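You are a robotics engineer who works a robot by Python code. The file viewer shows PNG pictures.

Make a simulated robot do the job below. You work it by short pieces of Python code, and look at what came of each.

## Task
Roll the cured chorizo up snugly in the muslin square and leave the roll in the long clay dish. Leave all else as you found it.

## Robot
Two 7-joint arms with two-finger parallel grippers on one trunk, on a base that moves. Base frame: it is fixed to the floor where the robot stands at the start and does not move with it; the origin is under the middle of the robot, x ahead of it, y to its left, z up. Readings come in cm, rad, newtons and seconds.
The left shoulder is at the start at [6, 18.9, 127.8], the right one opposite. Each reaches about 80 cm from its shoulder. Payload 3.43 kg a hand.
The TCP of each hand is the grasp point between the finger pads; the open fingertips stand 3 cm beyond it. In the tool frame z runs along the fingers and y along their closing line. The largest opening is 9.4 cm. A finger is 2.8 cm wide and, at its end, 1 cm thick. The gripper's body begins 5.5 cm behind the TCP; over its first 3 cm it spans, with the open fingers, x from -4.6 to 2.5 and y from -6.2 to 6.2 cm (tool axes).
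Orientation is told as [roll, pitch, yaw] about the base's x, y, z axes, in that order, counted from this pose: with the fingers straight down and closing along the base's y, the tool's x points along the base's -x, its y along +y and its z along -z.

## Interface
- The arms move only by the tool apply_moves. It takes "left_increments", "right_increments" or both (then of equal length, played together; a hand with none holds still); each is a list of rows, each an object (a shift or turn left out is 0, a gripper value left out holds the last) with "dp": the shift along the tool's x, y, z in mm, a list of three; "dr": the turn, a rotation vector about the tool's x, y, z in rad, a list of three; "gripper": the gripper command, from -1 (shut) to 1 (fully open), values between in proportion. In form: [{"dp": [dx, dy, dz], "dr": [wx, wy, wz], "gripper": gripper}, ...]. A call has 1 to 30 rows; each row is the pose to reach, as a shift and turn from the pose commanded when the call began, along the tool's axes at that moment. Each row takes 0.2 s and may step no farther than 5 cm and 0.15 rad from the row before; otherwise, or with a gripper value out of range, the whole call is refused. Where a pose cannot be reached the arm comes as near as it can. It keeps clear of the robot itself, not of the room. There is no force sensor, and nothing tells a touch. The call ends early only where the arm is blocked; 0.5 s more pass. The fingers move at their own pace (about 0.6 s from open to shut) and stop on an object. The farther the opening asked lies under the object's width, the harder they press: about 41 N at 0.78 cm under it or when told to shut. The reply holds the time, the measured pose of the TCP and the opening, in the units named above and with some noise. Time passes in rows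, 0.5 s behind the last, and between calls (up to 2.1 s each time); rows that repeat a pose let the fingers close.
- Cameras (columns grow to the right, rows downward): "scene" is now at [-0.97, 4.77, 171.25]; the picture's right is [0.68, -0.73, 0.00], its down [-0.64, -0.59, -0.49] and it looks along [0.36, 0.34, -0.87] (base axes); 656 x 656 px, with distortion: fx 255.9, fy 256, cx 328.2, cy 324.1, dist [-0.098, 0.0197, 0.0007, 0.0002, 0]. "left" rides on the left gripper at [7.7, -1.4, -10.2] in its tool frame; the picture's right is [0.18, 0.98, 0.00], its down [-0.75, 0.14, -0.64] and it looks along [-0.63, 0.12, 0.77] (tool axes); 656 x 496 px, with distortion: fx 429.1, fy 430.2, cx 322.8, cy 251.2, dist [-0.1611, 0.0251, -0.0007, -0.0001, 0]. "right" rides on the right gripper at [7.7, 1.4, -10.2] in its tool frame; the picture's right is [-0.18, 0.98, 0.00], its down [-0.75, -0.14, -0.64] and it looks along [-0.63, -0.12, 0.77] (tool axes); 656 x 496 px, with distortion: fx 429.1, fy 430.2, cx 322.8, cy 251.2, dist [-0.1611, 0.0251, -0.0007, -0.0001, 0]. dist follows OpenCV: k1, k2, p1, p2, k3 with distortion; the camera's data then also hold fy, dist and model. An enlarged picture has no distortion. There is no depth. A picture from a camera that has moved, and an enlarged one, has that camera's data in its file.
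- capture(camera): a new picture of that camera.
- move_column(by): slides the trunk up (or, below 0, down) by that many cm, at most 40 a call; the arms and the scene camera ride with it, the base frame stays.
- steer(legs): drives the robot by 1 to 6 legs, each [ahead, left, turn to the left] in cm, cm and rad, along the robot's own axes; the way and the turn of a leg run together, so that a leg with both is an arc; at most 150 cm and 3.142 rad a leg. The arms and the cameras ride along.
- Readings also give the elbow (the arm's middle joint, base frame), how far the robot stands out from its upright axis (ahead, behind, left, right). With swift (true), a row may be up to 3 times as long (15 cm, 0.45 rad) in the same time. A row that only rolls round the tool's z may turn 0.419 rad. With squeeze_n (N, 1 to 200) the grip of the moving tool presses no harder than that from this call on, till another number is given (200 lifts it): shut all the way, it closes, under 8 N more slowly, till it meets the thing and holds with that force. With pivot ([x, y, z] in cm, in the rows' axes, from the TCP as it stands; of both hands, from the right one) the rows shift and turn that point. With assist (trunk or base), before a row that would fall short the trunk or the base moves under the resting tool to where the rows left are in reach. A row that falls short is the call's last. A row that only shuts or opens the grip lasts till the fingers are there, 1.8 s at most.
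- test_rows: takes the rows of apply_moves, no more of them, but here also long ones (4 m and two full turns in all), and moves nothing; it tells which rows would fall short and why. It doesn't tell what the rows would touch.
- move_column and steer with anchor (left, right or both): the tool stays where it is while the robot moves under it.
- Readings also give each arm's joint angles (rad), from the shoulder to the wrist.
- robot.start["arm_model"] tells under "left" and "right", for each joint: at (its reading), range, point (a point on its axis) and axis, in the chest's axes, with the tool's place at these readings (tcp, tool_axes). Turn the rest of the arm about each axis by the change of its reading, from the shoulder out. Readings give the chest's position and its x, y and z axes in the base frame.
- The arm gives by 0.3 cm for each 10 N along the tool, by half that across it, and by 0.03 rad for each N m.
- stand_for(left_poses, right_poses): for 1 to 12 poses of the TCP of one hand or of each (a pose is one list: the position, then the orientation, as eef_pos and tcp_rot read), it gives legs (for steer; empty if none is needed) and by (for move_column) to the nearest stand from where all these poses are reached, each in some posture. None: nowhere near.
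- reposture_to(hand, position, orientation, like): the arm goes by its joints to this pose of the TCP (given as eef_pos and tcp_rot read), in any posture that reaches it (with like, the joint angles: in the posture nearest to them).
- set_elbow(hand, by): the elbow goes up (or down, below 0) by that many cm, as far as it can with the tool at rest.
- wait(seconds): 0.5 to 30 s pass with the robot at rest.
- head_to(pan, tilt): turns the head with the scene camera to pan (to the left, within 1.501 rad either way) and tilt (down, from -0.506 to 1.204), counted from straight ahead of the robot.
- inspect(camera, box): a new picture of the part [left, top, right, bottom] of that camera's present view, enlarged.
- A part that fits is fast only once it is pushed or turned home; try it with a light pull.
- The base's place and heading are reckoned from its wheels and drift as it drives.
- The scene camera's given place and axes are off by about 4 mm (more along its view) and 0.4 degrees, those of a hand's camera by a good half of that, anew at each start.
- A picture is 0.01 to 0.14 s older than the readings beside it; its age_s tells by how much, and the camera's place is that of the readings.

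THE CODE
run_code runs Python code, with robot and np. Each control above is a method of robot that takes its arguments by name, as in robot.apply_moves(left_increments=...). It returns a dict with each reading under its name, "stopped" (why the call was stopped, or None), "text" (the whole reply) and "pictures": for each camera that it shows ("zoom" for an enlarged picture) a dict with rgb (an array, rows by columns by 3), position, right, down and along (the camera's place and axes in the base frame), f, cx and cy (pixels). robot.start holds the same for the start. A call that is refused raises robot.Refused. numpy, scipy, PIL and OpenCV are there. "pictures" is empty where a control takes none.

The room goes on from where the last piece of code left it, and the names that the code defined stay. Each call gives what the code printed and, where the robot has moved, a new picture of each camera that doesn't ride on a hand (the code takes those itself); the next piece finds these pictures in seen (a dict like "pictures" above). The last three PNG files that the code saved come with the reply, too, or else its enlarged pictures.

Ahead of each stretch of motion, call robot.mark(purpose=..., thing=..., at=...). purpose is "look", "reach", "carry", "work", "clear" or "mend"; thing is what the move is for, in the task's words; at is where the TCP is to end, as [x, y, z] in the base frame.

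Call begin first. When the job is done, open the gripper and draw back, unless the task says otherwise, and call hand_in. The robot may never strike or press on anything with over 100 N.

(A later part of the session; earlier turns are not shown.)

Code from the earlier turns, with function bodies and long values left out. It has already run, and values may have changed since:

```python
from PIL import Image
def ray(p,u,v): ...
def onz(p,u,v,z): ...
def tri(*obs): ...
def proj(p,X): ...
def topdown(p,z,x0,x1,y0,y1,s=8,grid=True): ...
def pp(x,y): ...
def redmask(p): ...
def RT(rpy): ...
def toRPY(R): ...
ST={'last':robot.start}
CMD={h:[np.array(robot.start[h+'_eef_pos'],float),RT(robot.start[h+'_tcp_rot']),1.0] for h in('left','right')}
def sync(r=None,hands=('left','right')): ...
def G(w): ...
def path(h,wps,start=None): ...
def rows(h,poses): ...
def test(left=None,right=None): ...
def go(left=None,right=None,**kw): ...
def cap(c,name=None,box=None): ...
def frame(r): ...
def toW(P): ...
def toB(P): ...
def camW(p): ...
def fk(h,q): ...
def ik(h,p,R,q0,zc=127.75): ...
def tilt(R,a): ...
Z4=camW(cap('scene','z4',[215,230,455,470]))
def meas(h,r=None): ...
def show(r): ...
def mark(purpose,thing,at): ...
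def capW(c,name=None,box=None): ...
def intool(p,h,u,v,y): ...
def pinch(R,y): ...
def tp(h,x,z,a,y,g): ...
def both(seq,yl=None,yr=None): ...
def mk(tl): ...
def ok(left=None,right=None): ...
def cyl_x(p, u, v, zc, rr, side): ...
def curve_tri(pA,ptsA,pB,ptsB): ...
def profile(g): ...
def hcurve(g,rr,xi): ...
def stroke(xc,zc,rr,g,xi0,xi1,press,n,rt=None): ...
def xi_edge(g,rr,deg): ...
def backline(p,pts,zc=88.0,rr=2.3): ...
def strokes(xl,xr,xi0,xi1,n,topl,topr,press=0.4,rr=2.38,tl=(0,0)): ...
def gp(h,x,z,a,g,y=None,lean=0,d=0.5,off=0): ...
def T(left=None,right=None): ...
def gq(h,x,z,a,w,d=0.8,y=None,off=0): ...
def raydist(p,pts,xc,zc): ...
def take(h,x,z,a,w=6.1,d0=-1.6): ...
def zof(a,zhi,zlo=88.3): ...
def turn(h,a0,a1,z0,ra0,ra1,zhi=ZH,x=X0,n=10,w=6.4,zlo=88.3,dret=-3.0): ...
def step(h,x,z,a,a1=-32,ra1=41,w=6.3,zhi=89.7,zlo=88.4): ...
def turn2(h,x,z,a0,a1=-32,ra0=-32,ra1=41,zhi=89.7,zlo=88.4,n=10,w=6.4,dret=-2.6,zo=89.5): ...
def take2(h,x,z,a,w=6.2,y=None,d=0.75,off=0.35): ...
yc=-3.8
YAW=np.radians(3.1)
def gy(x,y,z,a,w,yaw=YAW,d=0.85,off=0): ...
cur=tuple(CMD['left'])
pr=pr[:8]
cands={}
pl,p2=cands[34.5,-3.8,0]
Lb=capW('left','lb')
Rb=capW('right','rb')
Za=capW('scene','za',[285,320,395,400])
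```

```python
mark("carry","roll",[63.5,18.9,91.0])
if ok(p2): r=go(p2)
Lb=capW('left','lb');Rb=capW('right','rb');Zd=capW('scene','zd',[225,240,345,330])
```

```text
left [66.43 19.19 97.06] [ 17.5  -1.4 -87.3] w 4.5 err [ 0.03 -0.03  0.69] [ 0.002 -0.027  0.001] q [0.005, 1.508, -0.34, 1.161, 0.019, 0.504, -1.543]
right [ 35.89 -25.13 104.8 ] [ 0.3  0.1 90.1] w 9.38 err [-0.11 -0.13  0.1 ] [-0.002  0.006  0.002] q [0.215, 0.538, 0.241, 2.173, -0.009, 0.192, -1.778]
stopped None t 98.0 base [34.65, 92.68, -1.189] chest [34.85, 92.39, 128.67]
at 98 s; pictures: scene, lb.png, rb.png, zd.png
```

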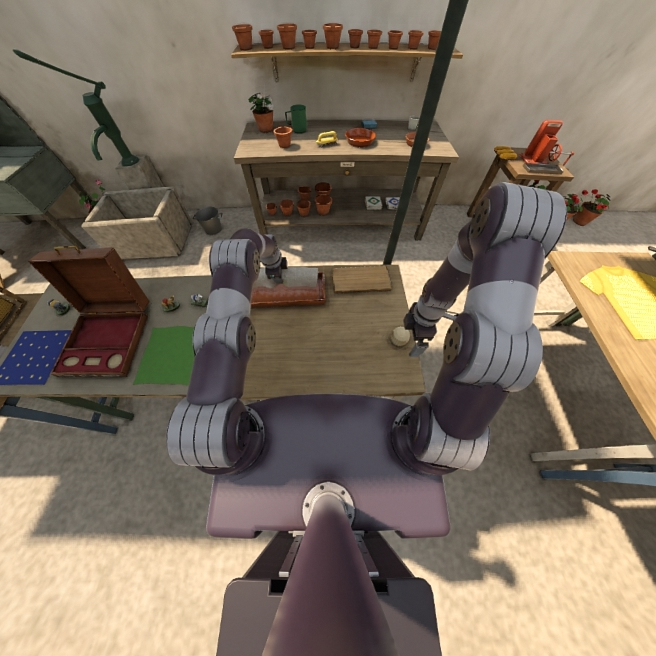

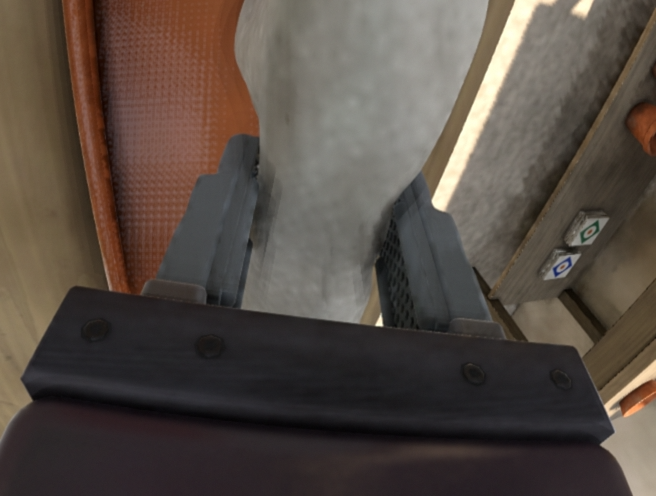

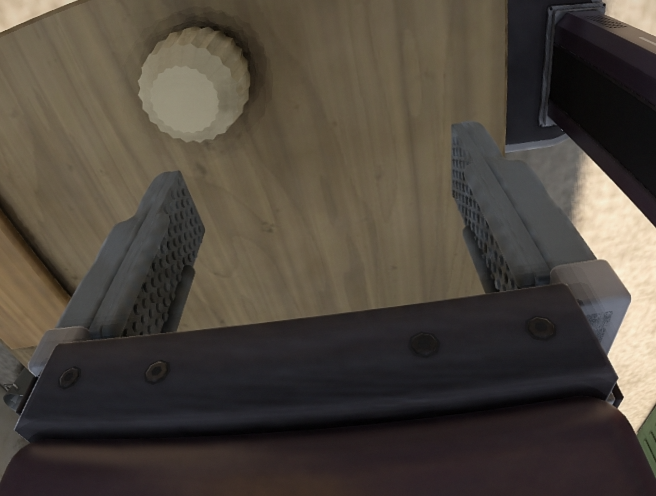

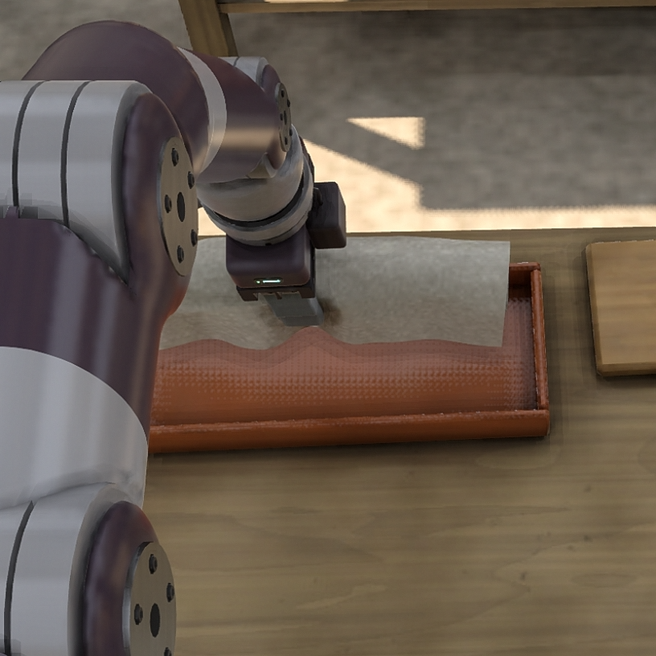

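```python
g=CMD['left'][2];sync(r,('left',));CMD['left'][2]=-1
print('right end',onz(Zd,510,242,96.6),onz(Zd,502,345,91.5),onz(Zd,502,345,92.5))
print('dish',[onz(Zd,u,v,88.7).round(2) for u,v in [(536,410),(530,268),(200,421),(548,412)]])
print('near wall L',[onz(Lb,u,v,88.7).round(2) for u,v in [(95,10),(103,130),(127,280),(80,10),(92,150)]])
print('tail',[ (onz(Zd,u,v,91.5).round(1),onz(Zd,u,v,92.5).round(1)) for u,v in [(260,349),(350,343),(440,340)]])
print(raydist(Zd,[(350,237),(450,239),(505,241)],67.1,95.0))
print(raydist(Lb,[(243,10),(235,50),(260,120),(488,10),(462,80),(425,160)],67.1,95.0))
```

```text
right end [69.44847734  4.15309271 96.6       ] [63.98993878  4.81636485 91.5       ] [63.21210234  4.75797277 92.5       ]
dish [array([60.09,  2.3 , 88.7 ]), array([73.85,  2.93, 88.7 ]), array([59.09, 27.24, 88.7 ]), array([59.91,  1.4 , 88.7 ])]
near wall L [array([59.34, 22.72, 88.7 ]), array([59.46, 17.95, 88.7 ]), array([59.99,  9.13, 88.7 ]), array([58.81, 22.69, 88.7 ]), array([58.95, 17.01, 88.7 ])]
tail [(array([63.6, 22.7, 91.5]), array([62.8, 22.5, 92.5])), (array([64.2, 16.1, 91.5]), array([63.4, 15.9, 92.5])), (array([64.5,  9.4, 91.5]), array([63.7,  9.3, 92.5]))]
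[(3.17, 15.8), (3.03, 8.5), (2.89, 4.5)]
[(-3.54, 24.5), (-3.6, 23.4), (-2.63, 21.4), (2.54, 26.0), (2.6, 24.2), (2.51, 21.7)]
at 98 s; pictures: none, as the robot has not moved
```

```python
pts=[(67.2,18.85,93.8,17),(67.3,18.8,92.0,17),(67.3,18.8,90.5,17),(67.1,18.8,89.7,16.5),(66.4,18.75,89.45,15),(65.5,18.7,89.35,12.5),(64.6,18.65,89.25,10),(63.8,18.6,89.1,8),(63.35,18.6,89.0,7)]
pl=[gy(x,y,z,a,None) for x,y,z,a in pts]
if ok(pl): r=go(pl)
Lb=capW('left','lb');Zd=capW('scene','zd',[225,240,345,330])
```

```text
left [62.8  18.58 91.37] [  7.2  -1.5 -87.2] w 4.46 err [-0.28 -0.06  0.24] [ 0.    -0.004 -0.002] q [0.0, 1.63, -0.295, 1.004, 0.033, 0.674, -1.545]
right [ 35.87 -25.16 104.79] [ 0.3 -0.  90.1] w 9.38 err [-0.13 -0.16  0.09] [-0.     0.006  0.002] q [0.215, 0.539, 0.241, 2.171, -0.009, 0.194, -1.778]
stopped None t 100.7 base [34.65, 92.68, -1.189] chest [34.81, 92.44, 128.67]
at 101 s; pictures: scene, lb.png, zd.png
```

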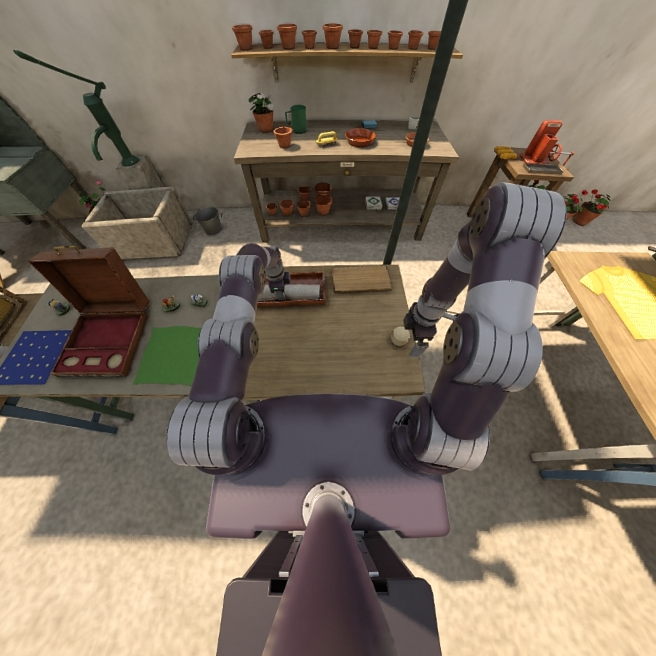

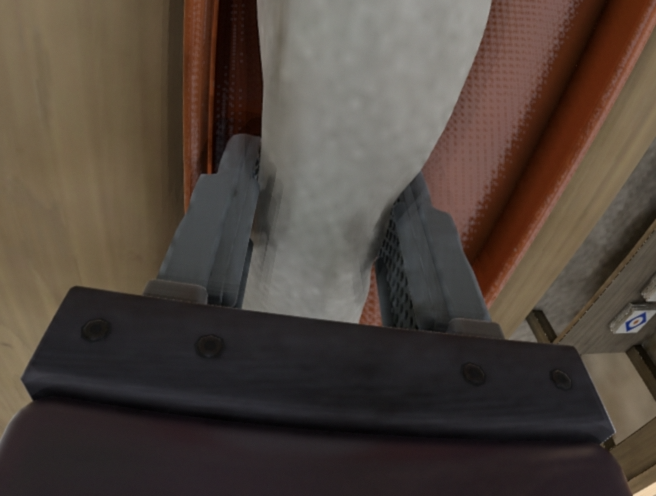

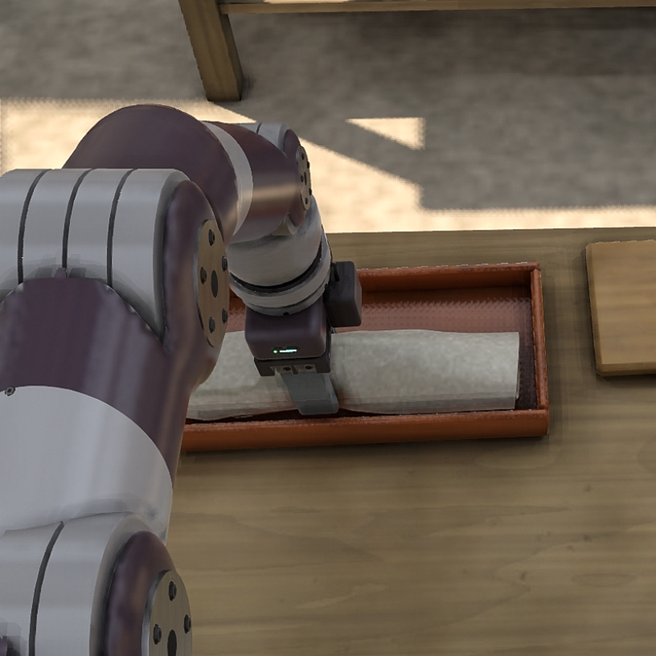

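```python
pl=[gy(63.55,18.6,89.1,7,5.0),gy(63.85,18.6,89.15,7,5.8),gy(63.9,18.6,89.9,7.5,5.8),gy(64,18.6,91.2,9,5.9),gy(64,18.6,93,11,6.2),gy(63.3,18.7,95.5,12,7.2)]
p2=path('left',[(*gy(56,21,100,10,9.4)[:2],1,4),(*gy(45,27,103,0,9.4)[:2],1,6)],start=pl[-1])
mark("clear","roll",p2[-1][0])
if ok(pl+p2): r=go(pl+p2)
Lb=capW('left','lb');Zd=capW('scene','zd',[230,255,340,320])
```

```text
left [ 44.65  27.05 105.22] [  0.1  -1.4 -86.9] w 9.38 err [-0.34 -0.01  0.07] [ 0.001 -0.002  0.001] q [0.22, 0.85, -0.141, 2.002, 0.059, 0.429, -1.792]
right [ 35.88 -25.12 104.8 ] [ 0.3  0.1 90.1] w 9.38 err [-0.12 -0.12  0.1 ] [-0.002  0.006  0.002] q [0.215, 0.541, 0.241, 2.169, -0.009, 0.195, -1.778]
stopped None t 104.5 base [34.65, 92.68, -1.189] chest [34.81, 92.45, 128.79]
at 104 s; pictures: scene, lb.png, zd.png
```

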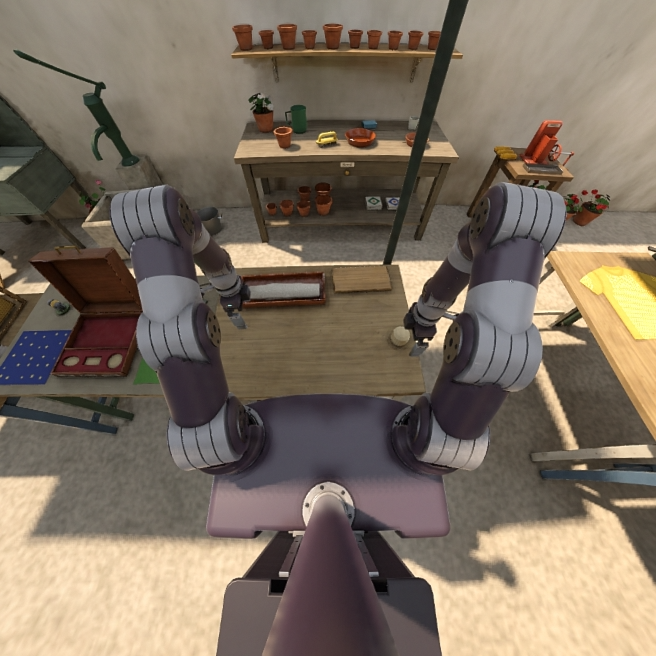

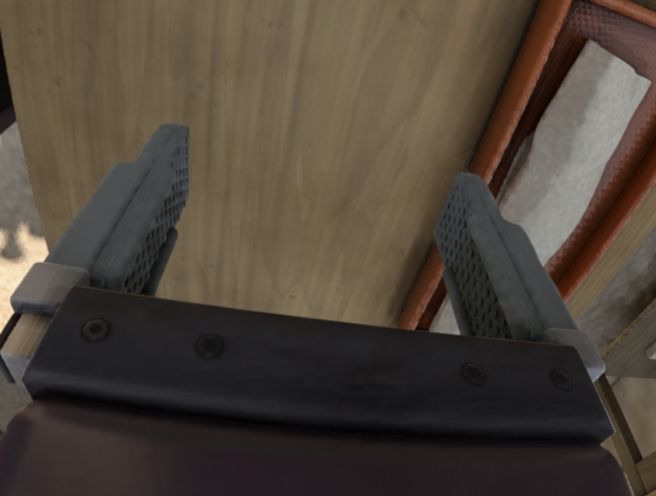

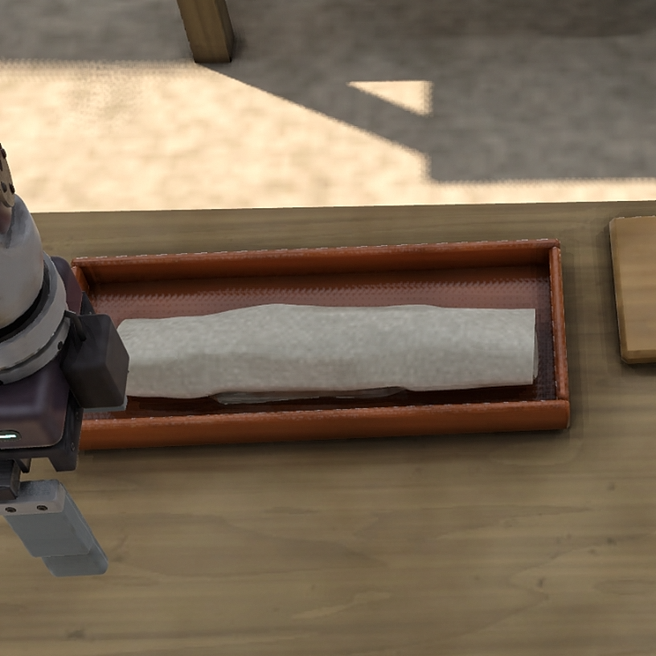

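```python
Zd0=Zd
r=robot.wait(seconds=3);ST['last']=r
Zd=capW('scene',None,[230,255,340,320])
print('diff',np.abs(Zd['rgb'][290:410,130:550].astype(float)-Zd0['rgb'][290:410,130:550]).mean())
Ze=capW('scene','ze',[243,268,330,308]);Le=capW('left','le',[470,10,656,290])
def rd(p,pts,zc=89.0):
    for u,v in pts:
        o,d=ray(p,u,v);t=((65-o[0])*d[0]+(zc-o[2])*d[2])/(d[0]**2+d[2]**2);y=o[1]+t*d[1]
        xc=65-(y-18.6)*np.tan(YAW);print((u,v),raydist(p,[(u,v)],xc,zc))
rd(Zd,[(150,398),(150,319),(220,394),(220,313),(300,391),(300,304),(400,387),(400,305),(470,388),(470,308),(530,384),(530,309)])
print('tail',[onz(Zd,u,v,86.5).round(1) for u,v in [(215,401),(260,403),(330,398),(400,391)]])
```

```text
diff 0.845026455026455
(150, 398) [(-3.46, 30.5)]
(150, 319) [(1.97, 30.3)]
(220, 394) [(-3.4, 25.7)]
(220, 313) [(2.17, 25.5)]
(300, 391) [(-3.44, 20.1)]
(300, 304) [(2.55, 20.0)]
(400, 387) [(-3.47, 13.2)]
(400, 305) [(2.19, 13.1)]
(470, 388) [(-3.75, 8.3)]
(470, 308) [(1.79, 8.3)]
(530, 384) [(-3.65, 4.1)]
(530, 309) [(1.54, 4.1)]
tail [array([61.6, 26.1, 86.5]), array([61.5, 23. , 86.5]), array([61.9, 18.1, 86.5]), array([62.5, 13.2, 86.5])]
at 107 s; pictures: scene, ze.png, le.png
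```

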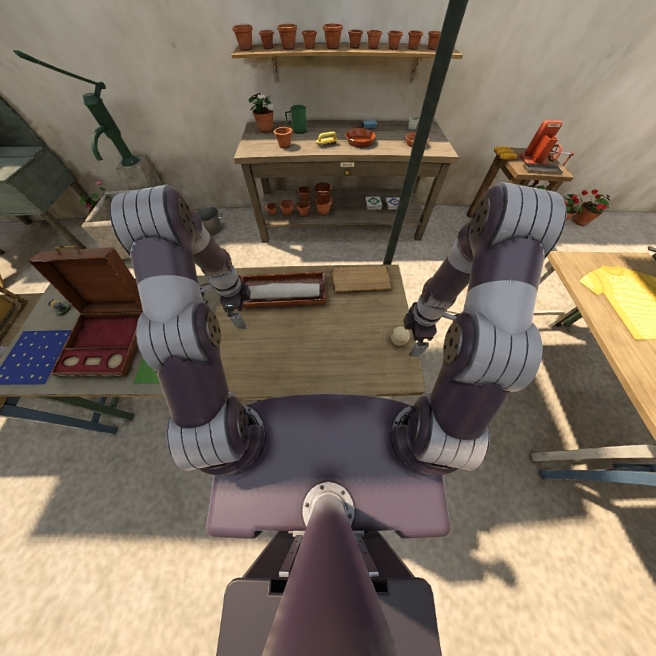

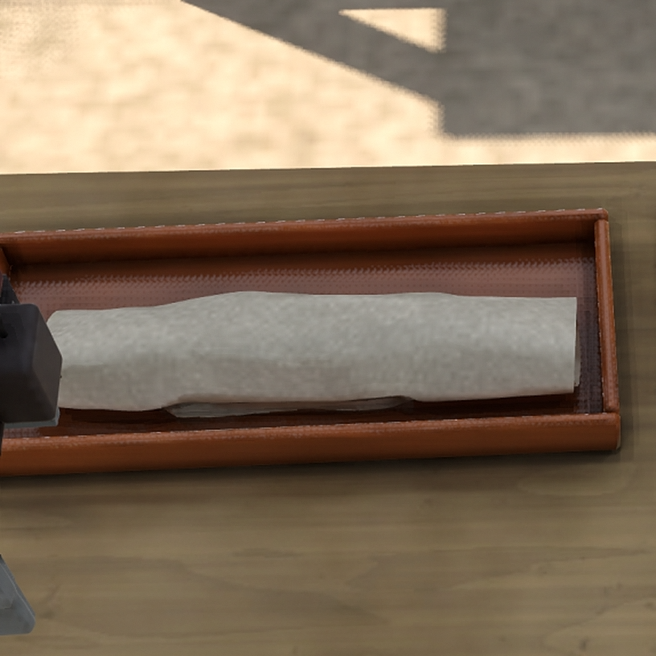

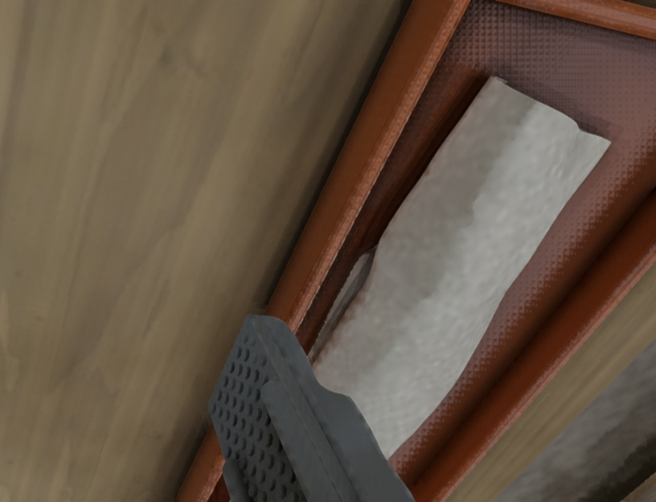

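```python
Zf=capW('scene',None,[215,230,455,470])
Image.fromarray(np.hstack([topdown(Z4,87,18,85,-35,45,8),topdown(Zf,87,18,85,-35,45,8)])).save('a.png')
show(r)
```

```text
left [ 44.67  27.03 105.23] [  0.1  -1.4 -86.9] w 9.38 err [-0.33 -0.02  0.08] [ 0.001 -0.002  0.001] q [0.22, 0.852, -0.141, 2.002, 0.059, 0.431, -1.791]
right [ 35.87 -25.12 104.81] [ 0.3  0.1 90.1] w 9.38 err [-0.13 -0.12  0.11] [-0.002  0.006  0.002] q [0.215, 0.541, 0.241, 2.169, -0.009, 0.195, -1.778]
stopped None t 107.5 base [34.65, 92.68, -1.189] chest [34.81, 92.45, 128.79]
at 107 s; pictures: a.png
```

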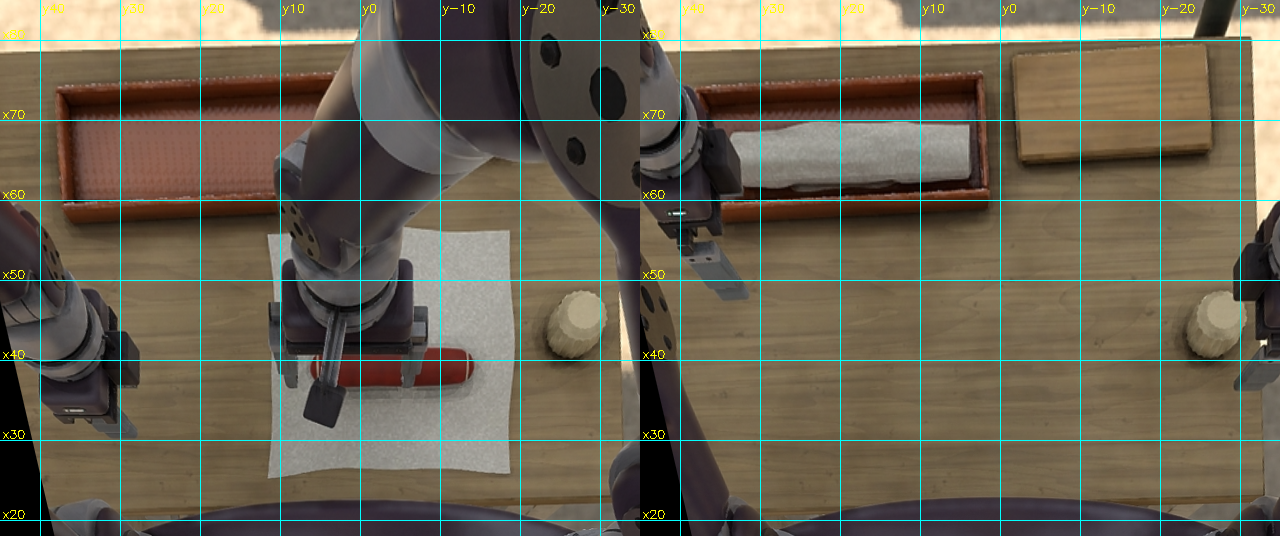

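Request:
hand_in()

```text
Handed in.
```

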